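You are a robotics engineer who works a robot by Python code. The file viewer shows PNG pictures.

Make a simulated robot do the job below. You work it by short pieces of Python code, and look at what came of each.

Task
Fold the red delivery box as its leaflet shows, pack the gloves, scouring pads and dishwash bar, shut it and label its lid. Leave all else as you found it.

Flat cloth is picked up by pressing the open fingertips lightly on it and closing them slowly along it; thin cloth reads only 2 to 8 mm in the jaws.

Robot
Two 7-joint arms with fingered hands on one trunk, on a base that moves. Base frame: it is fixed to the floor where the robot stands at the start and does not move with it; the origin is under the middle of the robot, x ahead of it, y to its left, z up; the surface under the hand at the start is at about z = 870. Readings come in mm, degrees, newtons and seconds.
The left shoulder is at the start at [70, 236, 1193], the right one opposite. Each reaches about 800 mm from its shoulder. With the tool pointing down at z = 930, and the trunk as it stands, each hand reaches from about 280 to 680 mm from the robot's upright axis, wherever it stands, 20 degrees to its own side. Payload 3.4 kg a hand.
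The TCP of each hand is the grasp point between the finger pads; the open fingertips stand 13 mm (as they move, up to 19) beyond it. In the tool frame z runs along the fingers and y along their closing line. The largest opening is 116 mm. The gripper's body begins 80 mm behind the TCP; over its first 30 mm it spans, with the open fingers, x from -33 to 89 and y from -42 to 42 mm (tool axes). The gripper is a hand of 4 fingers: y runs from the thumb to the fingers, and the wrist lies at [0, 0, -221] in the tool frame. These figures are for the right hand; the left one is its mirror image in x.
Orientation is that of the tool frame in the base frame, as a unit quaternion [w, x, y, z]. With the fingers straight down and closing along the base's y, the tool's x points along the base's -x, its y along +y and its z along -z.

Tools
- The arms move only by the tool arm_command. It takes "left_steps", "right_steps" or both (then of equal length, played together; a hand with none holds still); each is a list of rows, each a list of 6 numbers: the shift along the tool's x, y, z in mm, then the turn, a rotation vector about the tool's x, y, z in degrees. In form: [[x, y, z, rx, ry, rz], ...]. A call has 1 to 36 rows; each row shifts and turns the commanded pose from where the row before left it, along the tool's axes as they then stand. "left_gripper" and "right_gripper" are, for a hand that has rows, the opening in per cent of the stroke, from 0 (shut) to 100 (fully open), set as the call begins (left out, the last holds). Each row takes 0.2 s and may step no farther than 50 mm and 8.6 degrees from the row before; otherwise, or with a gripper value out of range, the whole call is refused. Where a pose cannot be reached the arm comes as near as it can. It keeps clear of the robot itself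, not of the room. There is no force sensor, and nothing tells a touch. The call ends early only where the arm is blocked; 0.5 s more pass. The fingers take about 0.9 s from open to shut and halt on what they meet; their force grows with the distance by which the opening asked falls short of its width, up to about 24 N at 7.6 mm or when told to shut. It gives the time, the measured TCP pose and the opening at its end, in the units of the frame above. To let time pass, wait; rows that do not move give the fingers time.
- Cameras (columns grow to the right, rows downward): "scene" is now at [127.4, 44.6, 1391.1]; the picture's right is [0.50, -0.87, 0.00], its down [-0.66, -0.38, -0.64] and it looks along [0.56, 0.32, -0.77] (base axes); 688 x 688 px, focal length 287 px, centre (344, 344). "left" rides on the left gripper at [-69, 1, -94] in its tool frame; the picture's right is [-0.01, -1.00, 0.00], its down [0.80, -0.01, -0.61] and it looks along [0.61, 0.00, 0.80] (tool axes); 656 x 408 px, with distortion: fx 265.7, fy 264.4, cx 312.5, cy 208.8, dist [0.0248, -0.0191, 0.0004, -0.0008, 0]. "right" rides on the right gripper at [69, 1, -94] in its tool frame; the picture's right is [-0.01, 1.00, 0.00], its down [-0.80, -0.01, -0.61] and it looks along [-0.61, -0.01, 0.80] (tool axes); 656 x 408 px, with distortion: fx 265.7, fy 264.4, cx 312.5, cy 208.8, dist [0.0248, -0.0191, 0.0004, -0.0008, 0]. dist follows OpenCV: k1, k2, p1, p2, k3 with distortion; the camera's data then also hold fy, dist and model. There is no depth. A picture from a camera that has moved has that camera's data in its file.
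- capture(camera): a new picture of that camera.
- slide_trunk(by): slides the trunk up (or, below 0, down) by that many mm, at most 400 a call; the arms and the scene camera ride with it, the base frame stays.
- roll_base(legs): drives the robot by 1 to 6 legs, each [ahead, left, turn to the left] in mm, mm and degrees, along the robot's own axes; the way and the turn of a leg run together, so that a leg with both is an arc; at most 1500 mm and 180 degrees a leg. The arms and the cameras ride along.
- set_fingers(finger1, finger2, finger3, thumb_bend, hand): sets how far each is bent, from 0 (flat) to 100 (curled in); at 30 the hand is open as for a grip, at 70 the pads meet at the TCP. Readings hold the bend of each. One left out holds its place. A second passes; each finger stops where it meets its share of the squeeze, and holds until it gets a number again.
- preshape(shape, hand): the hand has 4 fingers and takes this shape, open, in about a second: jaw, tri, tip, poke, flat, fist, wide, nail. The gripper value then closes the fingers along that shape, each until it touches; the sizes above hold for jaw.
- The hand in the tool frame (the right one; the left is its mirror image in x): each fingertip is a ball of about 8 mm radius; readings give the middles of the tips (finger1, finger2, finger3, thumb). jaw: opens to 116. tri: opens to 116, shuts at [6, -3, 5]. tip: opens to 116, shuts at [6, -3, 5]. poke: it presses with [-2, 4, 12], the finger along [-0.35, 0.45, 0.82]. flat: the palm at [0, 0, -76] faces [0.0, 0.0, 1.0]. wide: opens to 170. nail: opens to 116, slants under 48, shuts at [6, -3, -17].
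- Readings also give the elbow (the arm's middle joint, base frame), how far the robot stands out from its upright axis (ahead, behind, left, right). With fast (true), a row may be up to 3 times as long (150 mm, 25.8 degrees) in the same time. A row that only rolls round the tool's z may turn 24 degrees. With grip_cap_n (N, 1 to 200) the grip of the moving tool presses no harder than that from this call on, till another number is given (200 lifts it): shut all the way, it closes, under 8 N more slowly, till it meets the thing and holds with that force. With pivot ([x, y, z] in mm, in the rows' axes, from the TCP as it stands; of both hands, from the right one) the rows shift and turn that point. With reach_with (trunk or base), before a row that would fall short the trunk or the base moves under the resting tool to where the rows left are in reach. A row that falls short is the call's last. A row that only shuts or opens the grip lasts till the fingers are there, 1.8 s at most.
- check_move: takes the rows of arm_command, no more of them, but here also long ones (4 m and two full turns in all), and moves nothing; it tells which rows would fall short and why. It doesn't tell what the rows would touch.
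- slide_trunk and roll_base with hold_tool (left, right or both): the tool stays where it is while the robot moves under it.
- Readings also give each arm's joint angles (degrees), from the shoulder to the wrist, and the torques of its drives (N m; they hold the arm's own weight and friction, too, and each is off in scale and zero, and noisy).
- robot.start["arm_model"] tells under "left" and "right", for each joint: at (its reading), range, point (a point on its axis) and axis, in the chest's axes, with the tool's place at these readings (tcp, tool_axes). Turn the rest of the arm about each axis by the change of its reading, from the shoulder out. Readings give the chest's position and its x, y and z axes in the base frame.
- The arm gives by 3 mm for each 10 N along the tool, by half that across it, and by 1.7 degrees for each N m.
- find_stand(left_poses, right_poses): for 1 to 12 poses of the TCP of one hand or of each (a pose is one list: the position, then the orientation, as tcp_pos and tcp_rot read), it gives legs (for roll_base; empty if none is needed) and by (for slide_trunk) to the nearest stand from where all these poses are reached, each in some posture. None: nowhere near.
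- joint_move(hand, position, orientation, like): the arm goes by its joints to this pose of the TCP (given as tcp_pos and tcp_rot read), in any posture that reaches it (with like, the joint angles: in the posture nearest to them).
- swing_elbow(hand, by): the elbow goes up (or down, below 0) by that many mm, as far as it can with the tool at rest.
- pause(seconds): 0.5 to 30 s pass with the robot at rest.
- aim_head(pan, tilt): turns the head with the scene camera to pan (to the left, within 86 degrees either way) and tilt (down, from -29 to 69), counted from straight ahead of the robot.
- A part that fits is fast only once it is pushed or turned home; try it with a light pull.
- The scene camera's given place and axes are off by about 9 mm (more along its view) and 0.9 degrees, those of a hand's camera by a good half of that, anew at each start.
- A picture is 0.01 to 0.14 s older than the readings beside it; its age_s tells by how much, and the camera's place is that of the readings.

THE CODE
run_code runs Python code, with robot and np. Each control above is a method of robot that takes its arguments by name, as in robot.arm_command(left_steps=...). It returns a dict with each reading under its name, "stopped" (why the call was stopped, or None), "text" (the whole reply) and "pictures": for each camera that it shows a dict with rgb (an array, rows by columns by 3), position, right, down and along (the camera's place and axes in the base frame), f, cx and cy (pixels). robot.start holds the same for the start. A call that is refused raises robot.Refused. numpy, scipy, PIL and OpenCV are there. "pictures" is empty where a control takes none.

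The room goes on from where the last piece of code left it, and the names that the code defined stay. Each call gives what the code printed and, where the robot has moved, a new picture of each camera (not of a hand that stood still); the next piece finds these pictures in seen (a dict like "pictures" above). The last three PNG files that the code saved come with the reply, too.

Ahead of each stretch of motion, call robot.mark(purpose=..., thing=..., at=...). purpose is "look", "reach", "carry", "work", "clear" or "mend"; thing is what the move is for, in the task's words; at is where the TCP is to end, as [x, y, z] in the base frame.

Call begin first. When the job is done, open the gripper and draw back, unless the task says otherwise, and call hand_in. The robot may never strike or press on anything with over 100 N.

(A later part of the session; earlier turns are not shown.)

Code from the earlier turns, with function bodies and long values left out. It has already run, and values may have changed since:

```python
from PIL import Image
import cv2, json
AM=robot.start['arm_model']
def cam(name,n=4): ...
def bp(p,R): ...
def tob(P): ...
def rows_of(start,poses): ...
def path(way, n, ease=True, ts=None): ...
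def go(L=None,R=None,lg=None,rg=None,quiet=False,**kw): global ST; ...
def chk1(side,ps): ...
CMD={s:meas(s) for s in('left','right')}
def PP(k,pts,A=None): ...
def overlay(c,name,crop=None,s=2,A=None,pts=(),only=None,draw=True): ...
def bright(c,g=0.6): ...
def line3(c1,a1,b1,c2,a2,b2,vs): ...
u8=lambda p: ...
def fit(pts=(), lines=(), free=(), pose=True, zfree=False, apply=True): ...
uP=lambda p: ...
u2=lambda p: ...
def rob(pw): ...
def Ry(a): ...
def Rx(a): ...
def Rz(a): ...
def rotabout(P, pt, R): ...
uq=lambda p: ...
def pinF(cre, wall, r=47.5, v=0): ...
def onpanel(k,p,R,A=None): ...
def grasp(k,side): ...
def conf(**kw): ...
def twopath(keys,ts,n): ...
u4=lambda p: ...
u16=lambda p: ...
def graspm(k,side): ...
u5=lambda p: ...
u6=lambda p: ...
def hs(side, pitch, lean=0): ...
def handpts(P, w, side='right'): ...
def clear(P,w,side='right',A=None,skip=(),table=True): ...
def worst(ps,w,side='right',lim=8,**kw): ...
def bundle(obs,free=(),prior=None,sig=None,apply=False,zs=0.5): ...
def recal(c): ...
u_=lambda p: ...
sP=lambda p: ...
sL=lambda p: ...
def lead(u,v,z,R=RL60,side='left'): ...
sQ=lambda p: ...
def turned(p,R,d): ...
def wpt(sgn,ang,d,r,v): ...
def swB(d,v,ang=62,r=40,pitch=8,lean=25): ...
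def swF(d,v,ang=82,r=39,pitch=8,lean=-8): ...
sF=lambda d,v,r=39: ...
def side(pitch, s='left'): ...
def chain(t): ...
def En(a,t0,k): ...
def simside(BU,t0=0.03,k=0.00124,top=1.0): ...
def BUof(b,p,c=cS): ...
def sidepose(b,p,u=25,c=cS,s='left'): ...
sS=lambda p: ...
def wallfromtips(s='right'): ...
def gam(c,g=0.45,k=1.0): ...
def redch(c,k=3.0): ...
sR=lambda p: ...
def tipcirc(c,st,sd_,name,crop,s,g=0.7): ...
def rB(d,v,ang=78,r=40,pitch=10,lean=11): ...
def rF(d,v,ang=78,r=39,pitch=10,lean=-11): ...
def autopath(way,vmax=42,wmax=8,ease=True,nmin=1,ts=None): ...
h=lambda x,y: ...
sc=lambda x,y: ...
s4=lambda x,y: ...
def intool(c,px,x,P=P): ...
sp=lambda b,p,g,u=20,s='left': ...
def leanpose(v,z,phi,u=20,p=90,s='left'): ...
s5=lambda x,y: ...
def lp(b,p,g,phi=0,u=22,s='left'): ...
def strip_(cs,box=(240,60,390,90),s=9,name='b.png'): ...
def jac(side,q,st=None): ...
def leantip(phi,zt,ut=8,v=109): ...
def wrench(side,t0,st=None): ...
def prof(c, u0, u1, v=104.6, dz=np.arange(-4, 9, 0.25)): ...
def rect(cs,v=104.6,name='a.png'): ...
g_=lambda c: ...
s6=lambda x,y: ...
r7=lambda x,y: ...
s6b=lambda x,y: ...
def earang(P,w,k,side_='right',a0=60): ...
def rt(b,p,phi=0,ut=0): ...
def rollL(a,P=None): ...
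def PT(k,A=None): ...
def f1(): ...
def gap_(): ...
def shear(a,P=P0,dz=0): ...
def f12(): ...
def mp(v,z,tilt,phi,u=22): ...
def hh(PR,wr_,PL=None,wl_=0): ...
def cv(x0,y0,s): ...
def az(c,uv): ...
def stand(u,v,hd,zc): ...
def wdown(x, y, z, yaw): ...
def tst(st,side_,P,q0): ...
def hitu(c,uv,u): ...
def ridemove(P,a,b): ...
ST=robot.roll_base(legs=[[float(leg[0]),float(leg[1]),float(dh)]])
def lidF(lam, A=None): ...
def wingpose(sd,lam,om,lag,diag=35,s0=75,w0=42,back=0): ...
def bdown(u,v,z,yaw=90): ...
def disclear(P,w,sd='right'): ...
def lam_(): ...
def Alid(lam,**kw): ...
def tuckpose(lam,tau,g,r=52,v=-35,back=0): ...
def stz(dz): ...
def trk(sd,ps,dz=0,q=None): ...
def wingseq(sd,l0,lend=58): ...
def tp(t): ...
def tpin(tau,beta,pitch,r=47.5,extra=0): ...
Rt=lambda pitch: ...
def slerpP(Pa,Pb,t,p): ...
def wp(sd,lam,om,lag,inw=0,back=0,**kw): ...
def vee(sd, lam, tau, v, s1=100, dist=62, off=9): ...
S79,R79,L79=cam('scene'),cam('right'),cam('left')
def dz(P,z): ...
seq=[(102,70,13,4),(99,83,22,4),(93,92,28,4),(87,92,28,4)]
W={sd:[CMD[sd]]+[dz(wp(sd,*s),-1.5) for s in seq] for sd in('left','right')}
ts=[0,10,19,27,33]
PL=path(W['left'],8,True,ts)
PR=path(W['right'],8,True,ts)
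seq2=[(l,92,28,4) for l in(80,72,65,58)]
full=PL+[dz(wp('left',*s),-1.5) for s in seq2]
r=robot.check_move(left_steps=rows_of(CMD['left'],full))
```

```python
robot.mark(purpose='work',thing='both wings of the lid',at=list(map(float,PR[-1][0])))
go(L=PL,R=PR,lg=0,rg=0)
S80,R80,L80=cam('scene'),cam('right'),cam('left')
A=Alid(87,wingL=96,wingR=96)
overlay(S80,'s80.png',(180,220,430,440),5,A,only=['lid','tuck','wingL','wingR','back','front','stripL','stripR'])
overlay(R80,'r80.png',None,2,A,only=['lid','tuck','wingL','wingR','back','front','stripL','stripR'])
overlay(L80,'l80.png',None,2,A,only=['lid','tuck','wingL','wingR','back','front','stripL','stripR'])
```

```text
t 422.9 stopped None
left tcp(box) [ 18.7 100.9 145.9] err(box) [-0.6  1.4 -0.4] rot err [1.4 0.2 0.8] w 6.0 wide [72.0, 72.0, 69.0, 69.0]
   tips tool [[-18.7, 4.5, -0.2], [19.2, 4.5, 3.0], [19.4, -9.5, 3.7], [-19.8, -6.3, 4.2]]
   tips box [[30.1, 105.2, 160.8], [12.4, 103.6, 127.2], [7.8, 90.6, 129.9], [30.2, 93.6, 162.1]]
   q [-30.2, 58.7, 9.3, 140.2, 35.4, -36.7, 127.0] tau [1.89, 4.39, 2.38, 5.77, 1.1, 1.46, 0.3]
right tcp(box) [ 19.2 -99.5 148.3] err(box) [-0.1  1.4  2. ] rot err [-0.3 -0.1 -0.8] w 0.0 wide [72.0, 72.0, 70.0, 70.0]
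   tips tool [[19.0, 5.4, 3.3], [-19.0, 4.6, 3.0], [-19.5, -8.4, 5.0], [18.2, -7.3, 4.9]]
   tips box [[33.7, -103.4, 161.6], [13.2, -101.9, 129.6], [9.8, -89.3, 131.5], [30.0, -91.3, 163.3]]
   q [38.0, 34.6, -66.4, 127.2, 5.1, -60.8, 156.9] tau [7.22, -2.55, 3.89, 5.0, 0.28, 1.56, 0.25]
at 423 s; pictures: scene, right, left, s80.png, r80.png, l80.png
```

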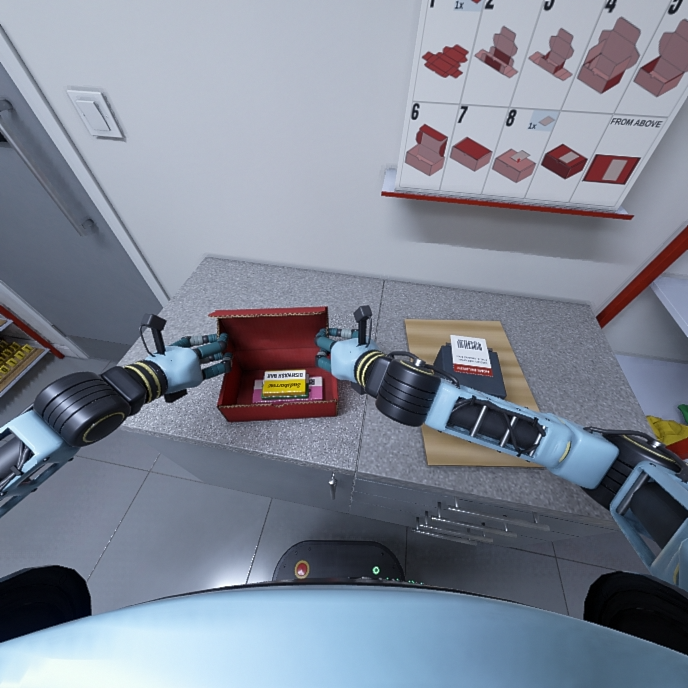

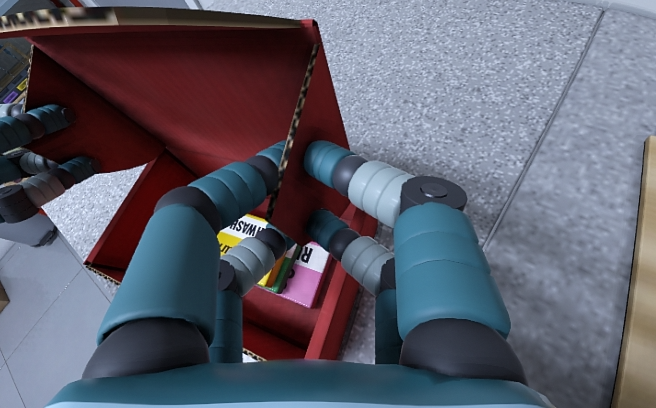

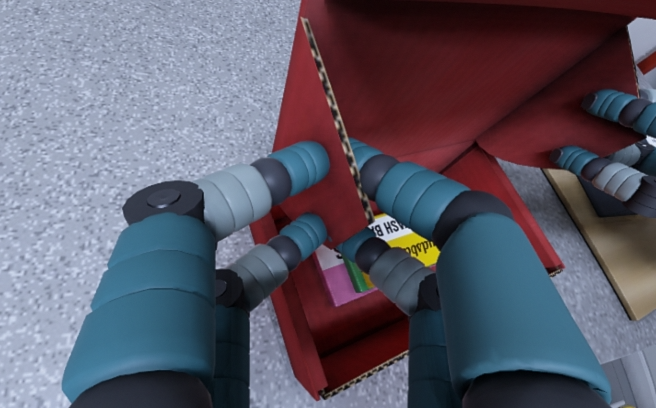

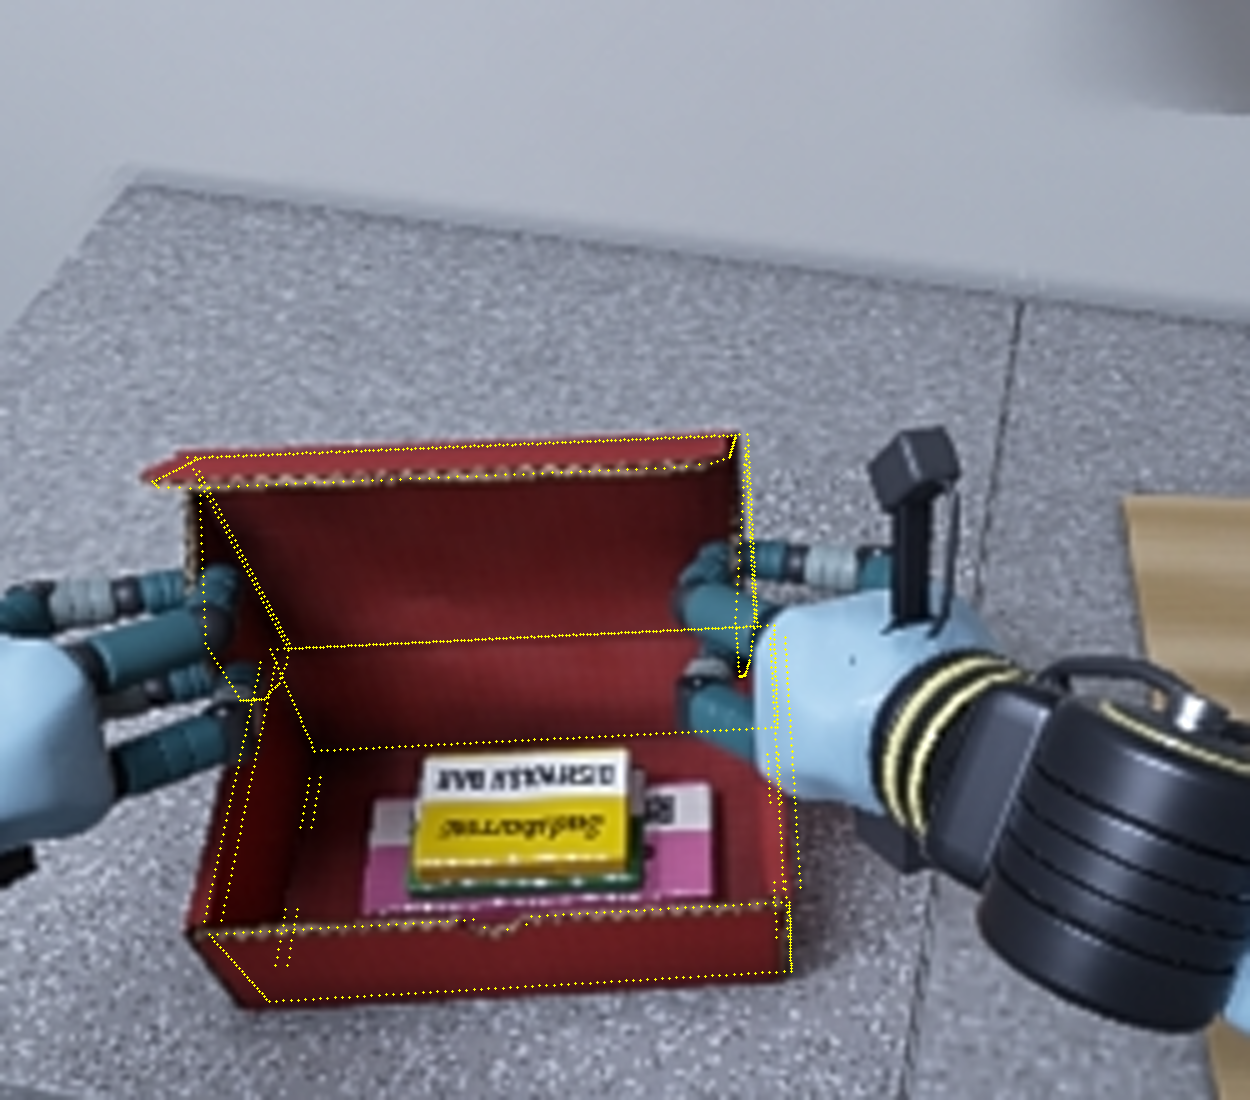

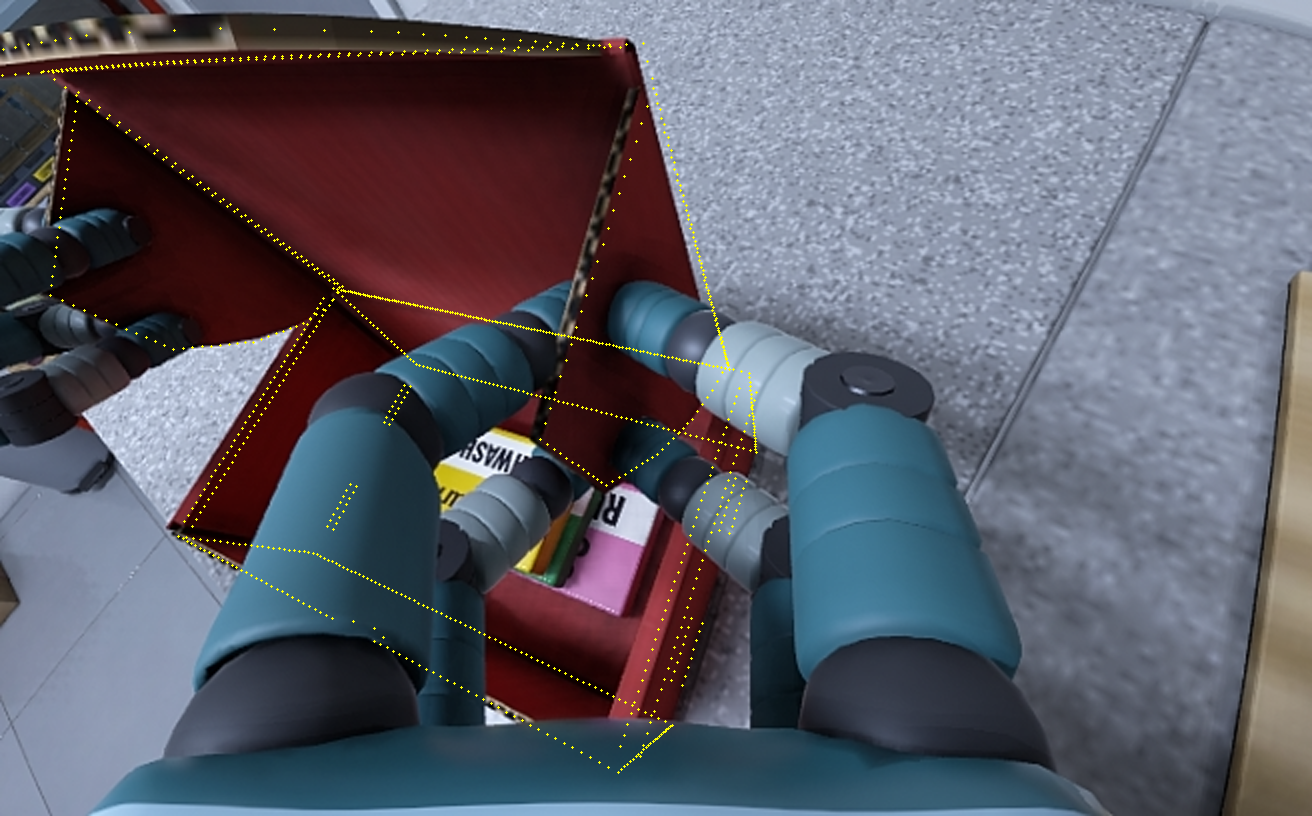

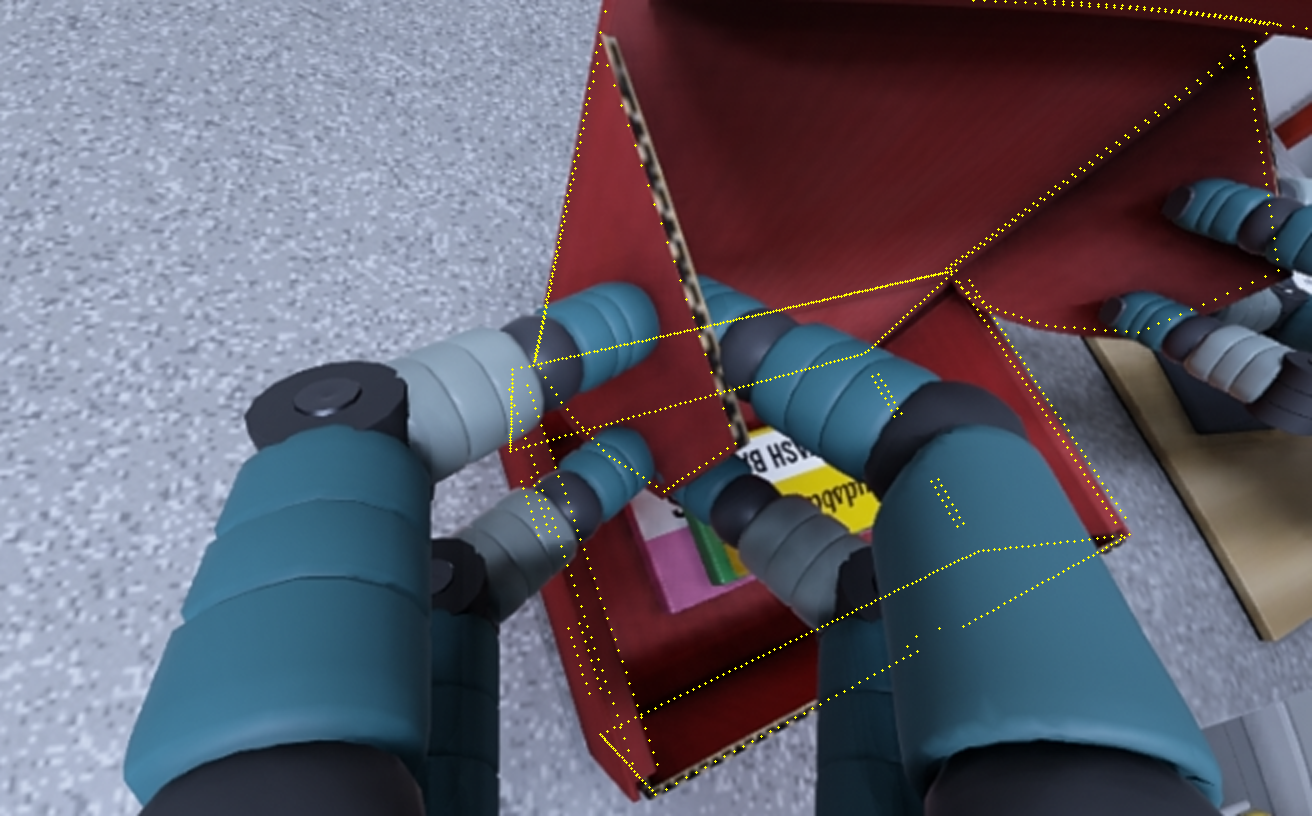

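```python
seq2=[(l,92-1.5*(87-l)/29,28,4) for l in(80,72,65,57.5)]
W={sd:[CMD[sd]]+[dz(wp(sd,*s),-1.5) for s in seq2] for sd in('left','right')}
ts=[0,7,15,22,29.5]
PL=path(W['left'],8,True,ts);PR=path(W['right'],8,True,ts)
cl,cr=chk1('left',PL),chk1('right',PR);print(cl,cr)
if cl.startswith('every') and cr.startswith('every'):
    robot.mark(purpose='work',thing='lid, wings into the box',at=list(map(float,PR[-1][0])))
    go(L=PL,R=PR,lg=0,rg=0)
    S81,R81,L81=cam('scene'),cam('right'),cam('left')
    A=Alid(57.5,wingL=96,wingR=95)
    overlay(S81,'s81.png',(180,250,430,440),5,A,only=['lid','tuck','wingL','wingR','back','front','stripL','stripR'])
    overlay(R81,'r81.png',None,2,A,only=['lid','tuck','wingL','wingR','back','front','stripL','stripR'])
    overlay(L81,'l81.png',None,2,A,only=['lid','tuck','wingL','wingR','back','front','stripL','stripR'])
```

```text
every row is in reach every row is in reach
t 425.1 stopped None
left tcp(box) [-14.3 101.6 114.2] err(box) [-3.2  0.9  2. ] rot err [0.7 0.  1.2] w 5.9 wide [72.0, 72.0, 69.0, 73.0]
   tips tool [[-19.1, 5.2, -0.2], [18.6, 5.2, 3.4], [19.4, -9.5, 3.7], [-17.7, -6.4, 4.1]]
   tips box [[-11.4, 106.3, 133.2], [-9.8, 104.9, 95.4], [-16.1, 91.6, 94.8], [-12.7, 94.0, 131.8]]
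   q [-43.5, 36.0, 2.6, 129.1, 10.2, 6.3, 107.9] tau [-1.21, 3.87, -0.62, 5.79, 0.16, 0.82, 0.24]
right tcp(box) [ -13.7 -101.4  115.3] err(box) [-2.5  0.7  3.1] rot err [-0.  -0.3 -0.7] w 0.0 wide [72.0, 72.0, 70.0, 70.0]
   tips tool [[19.0, 5.4, 3.3], [-19.0, 4.6, 3.0], [-19.5, -8.4, 5.0], [18.2, -7.3, 4.9]]
   tips box [[-7.6, -104.8, 134.1], [-9.7, -104.1, 96.1], [-13.8, -91.6, 95.8], [-11.9, -92.8, 133.5]]
   q [-8.0, 22.8, -45.3, 119.2, -55.6, -20.9, 156.0] tau [2.1, -1.16, -1.24, 4.69, 0.36, 1.46, 0.23]
at 425 s; pictures: scene, right, left, s81.png, r81.png, l81.png
```

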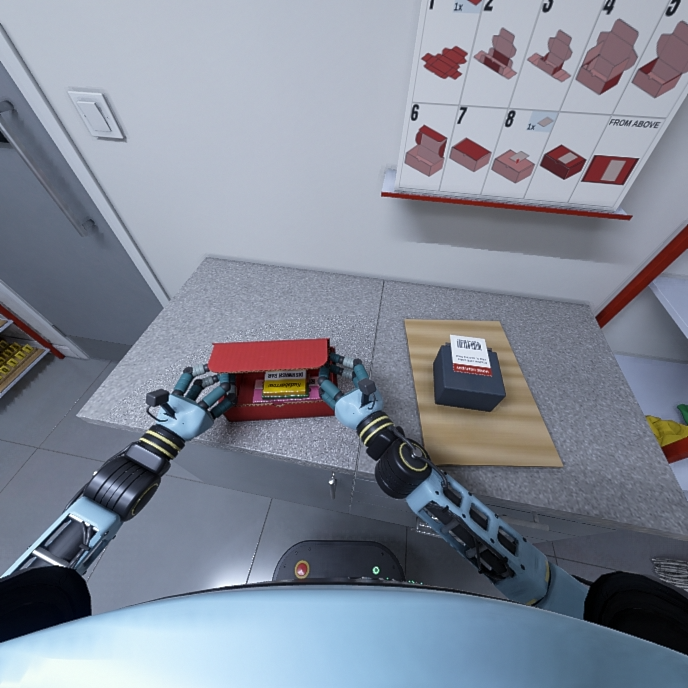

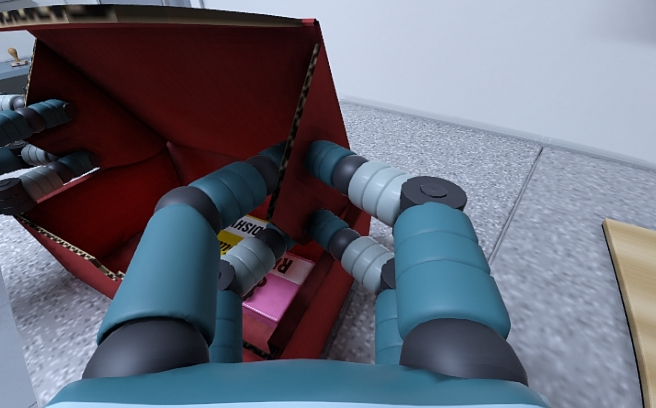

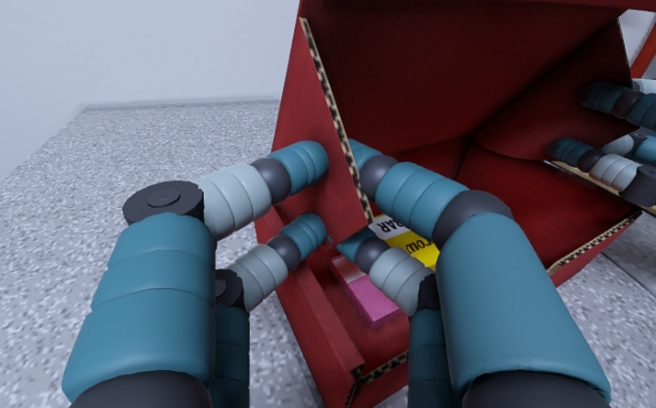

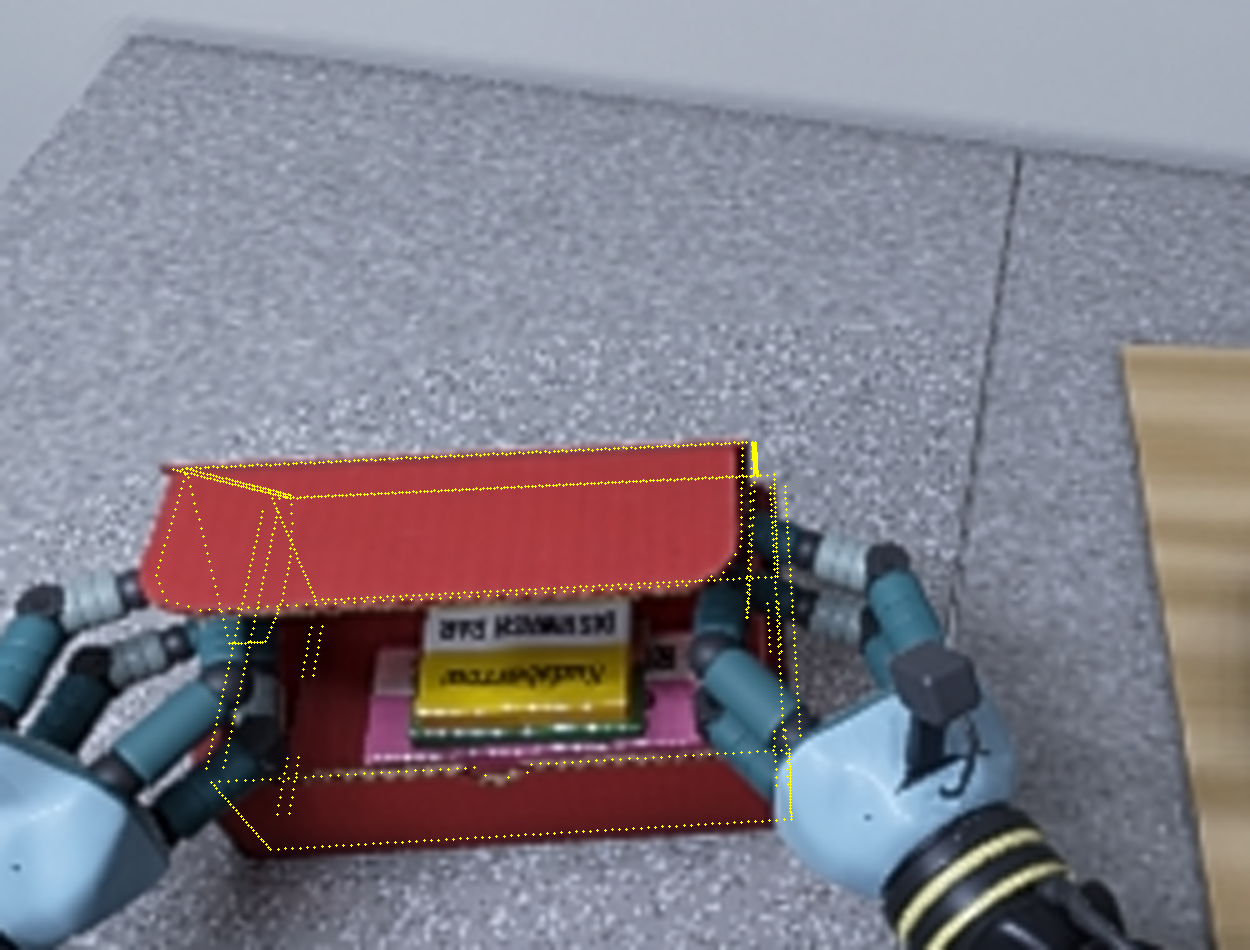

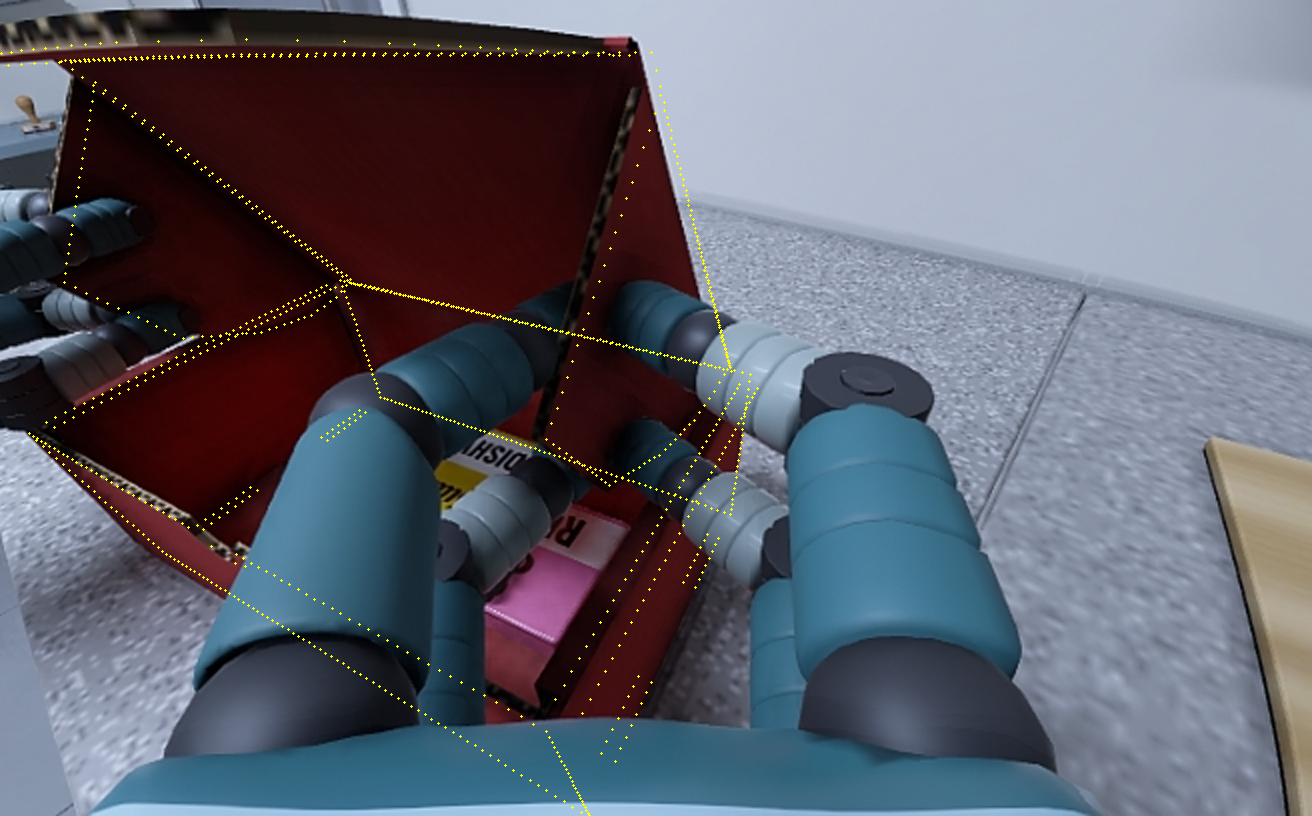

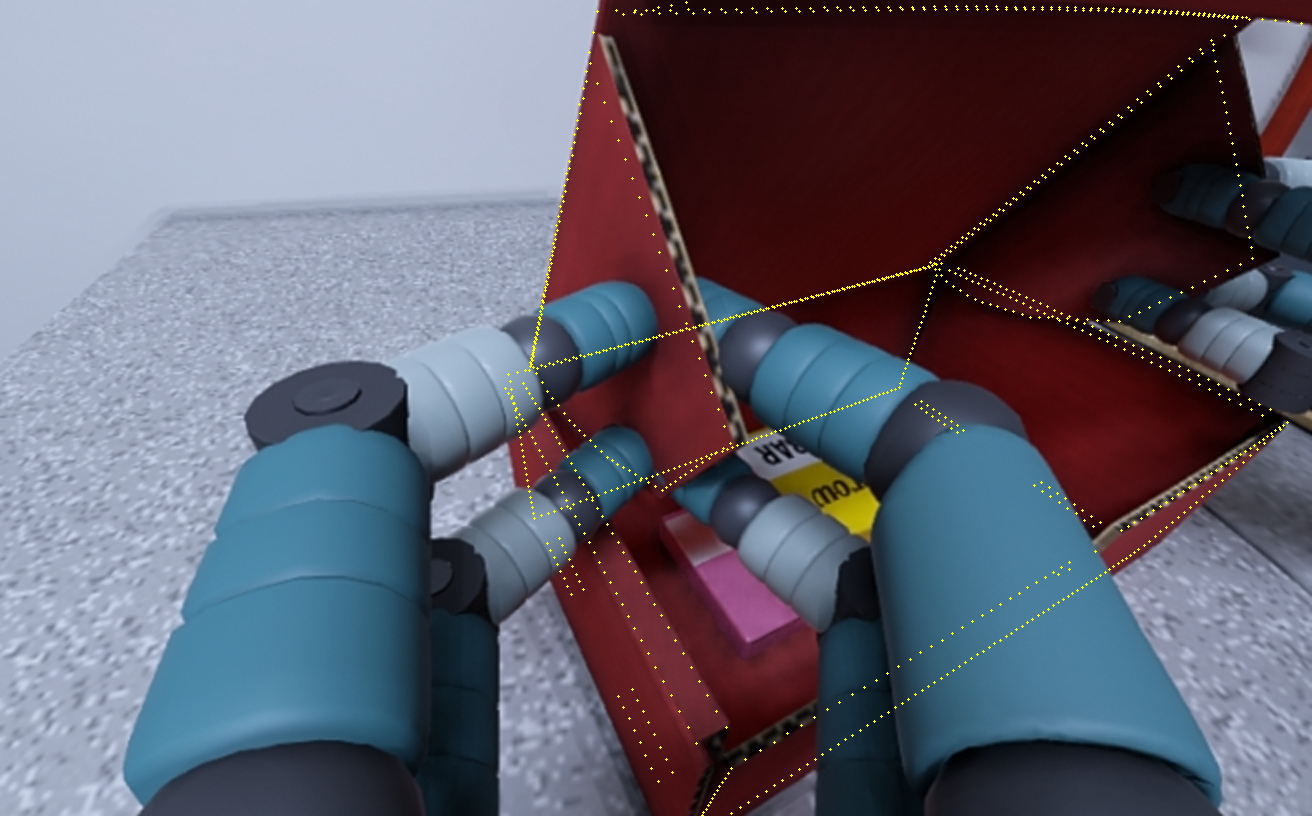

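```python
def bright(c,name,crop,s,g=0.6):
    im=np.array(c['rgb'],float)[crop[1]:crop[3],crop[0]:crop[2]]/255
    im=cv2.resize((255*im**g).astype(np.uint8),None,fx=s,fy=s,interpolation=cv2.INTER_CUBIC);Image.fromarray(im).save(name)
bright(R81,'a.png',(0,70,220,240),6);bright(L81,'b.png',(436,70,656,240),6)
for l in(57.5,55,53,51):
    for sd in('left','right'):
        P=dz(wp(sd,l,90.5,28,4),1);o=clear(P,3,sd,Alid(l,wingL=95,wingR=95),skip=('wingL','wingR'));print(l,sd,{k:round(x) for k,x in o.items() if x<15})
```

```text
57.5 left {'front': 14, 'outL': 14, 'stripL': 13, 'inL': 14}
57.5 right {'front': 13, 'outR': 13, 'stripR': 12, 'inR': 14}
55 left {'front': 8, 'earFL': 14, 'outL': 11, 'stripL': 10, 'inL': 11}
55 right {'front': 7, 'earFR': 13, 'outR': 10, 'stripR': 9, 'inR': 11}
53 left {'front': 3, 'earFL': 10, 'outL': 8, 'stripL': 7, 'inL': 9}
53 right {'front': 2, 'earFR': 9, 'outR': 7, 'stripR': 6, 'inR': 8}
51 left {'front': -2, 'earFL': 7, 'outL': 5, 'stripL': 4, 'inL': 6}
51 right {'front': -3, 'earFR': 6, 'outR': 4, 'stripR': 4, 'inR': 5}
at 425 s; pictures: a.png, b.png
```

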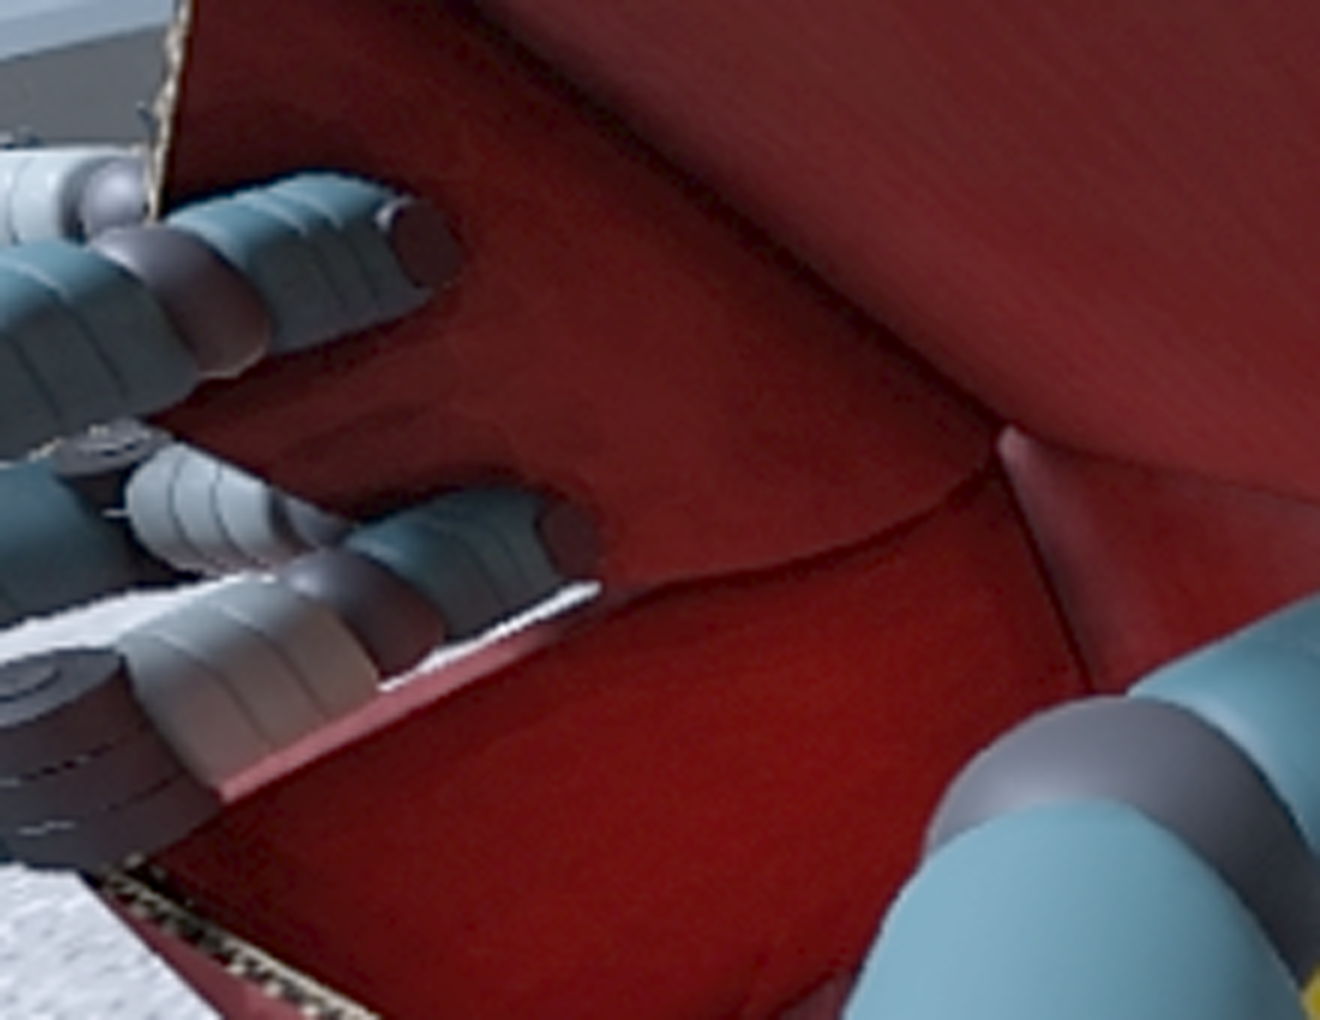

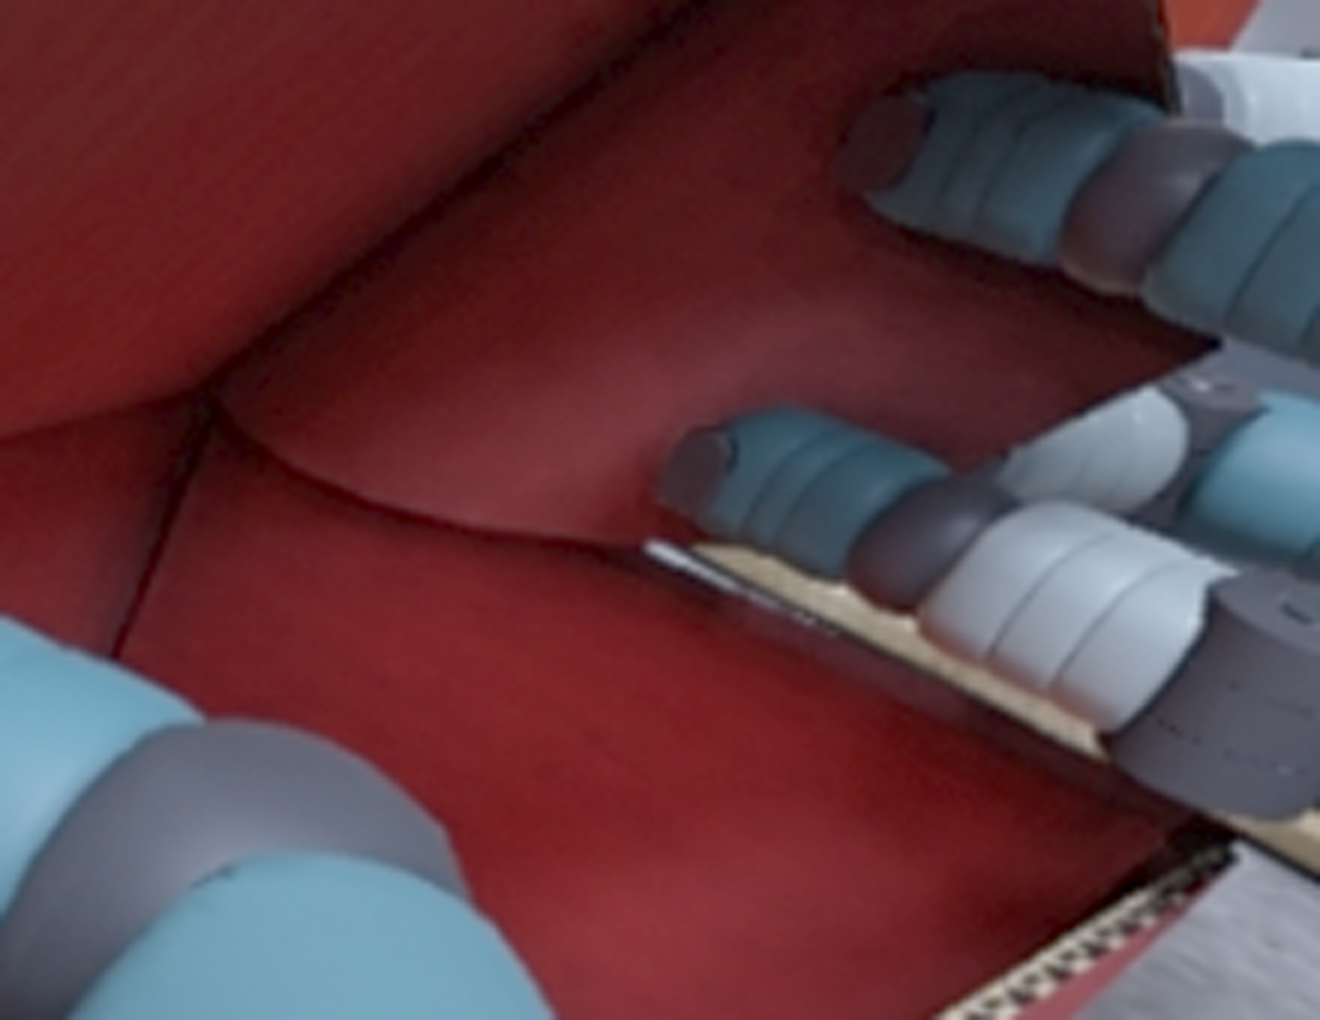

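```python
W={sd:[CMD[sd],dz(wp(sd,54.5,89,27,0.5 if sd=='left' else 2),-1.5)] for sd in('left','right')}
PL=path(W['left'],2,False);PR=path(W['right'],2,False)
p0,R0=tob(PR[-1])
wd=[bp(p0+np.array([-24,0,4]),R0),bp(p0+np.array([-50,-4,12]),Ry(6)@R0)]
print(tob(PL[-1])[0],p0)
worst([PR[-1]]+wd,22,'right',lim=12,A=Alid(54.5,wingL=89,wingR=89))
print(chk1('right',PR+wd))
robot.mark(purpose='work',thing='lid, wings into the box',at=list(map(float,PR[-1][0])))
go(L=PL,R=PR,lg=0,rg=0,grip_cap_n=16,quiet=True)
robot.mark(purpose='clear',thing='right wing of the lid',at=list(map(float,wd[-1][0])))
go(R=[CMD['right']]+wd,rg=13)
S82,R82,L82=cam('scene'),cam('right'),cam('left')
A=Alid(55,wingL=89,wingR=89)
overlay(S82,'s82.png',(180,250,430,440),5,A,only=['lid','tuck','wingL','wingR','back','front','stripL','stripR'])
overlay(R82,'r82.png',None,2,A,only=['lid','tuck','wingL','wingR','back','front','stripL','stripR'])
overlay(L82,'l82.png',None,2,A,only=['lid','tuck','wingL','wingR','back','front','stripL','stripR'])
```

```text
[-13.2 105.4 107.9] [ -13.2 -105.3  107.9]
0 [ -13. -105.  108.] {'front': 3, 'earFR': 9, 'wingR': 7, 'outR': 8, 'stripR': 8, 'inR': 9}
1 [ -37. -105.  112.] {'front': 10, 'wingR': 8, 'stripR': 11}
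2 [ -63. -109.  120.] {}
every row is in reach
t 428.3 stopped None
left tcp(box) [-14.7 105.7 108.4] err(box) [-1.5  0.3  0.5] rot err [ 0.7 -0.2  0.6] w 5.8 wide [71.0, 71.0, 71.0, 73.0]
   tips tool [[-19.0, 7.5, 1.1], [18.5, 6.8, 4.2], [19.8, -8.0, 1.1], [-18.9, -7.3, 3.9]]
   tips box [[-10.5, 111.4, 127.6], [-7.6, 110.2, 90.1], [-17.1, 98.5, 88.4], [-14.8, 97.0, 127.1]]
   q [-43.2, 36.1, 2.1, 126.2, 9.0, 11.6, 106.7] tau [-0.82, 3.66, 2.3, 3.03, 0.42, -0.02, 0.33]
right tcp(box) [ -64.8 -107.8  119.6] err(box) [-1.6  1.5 -0.3] rot err [-0.   0.1 -0.2] w 23.5 wide [62.0, 63.0, 62.0, 62.0]
   tips tool [[18.4, 20.0, 4.1], [-18.8, 18.5, 3.9], [-18.8, -19.8, 5.6], [17.6, -20.1, 5.2]]
   tips box [[-50.1, -123.4, 136.8], [-54.6, -122.5, 99.9], [-70.8, -87.8, 101.1], [-67.7, -87.4, 137.4]]
   q [-18.3, 26.4, -44.4, 129.6, -50.2, -23.0, 146.5] tau [2.29, 1.04, 1.23, 6.17, -0.25, 0.15, 0.05]
at 428 s; pictures: scene, right, left, s82.png, r82.png, l82.png
```

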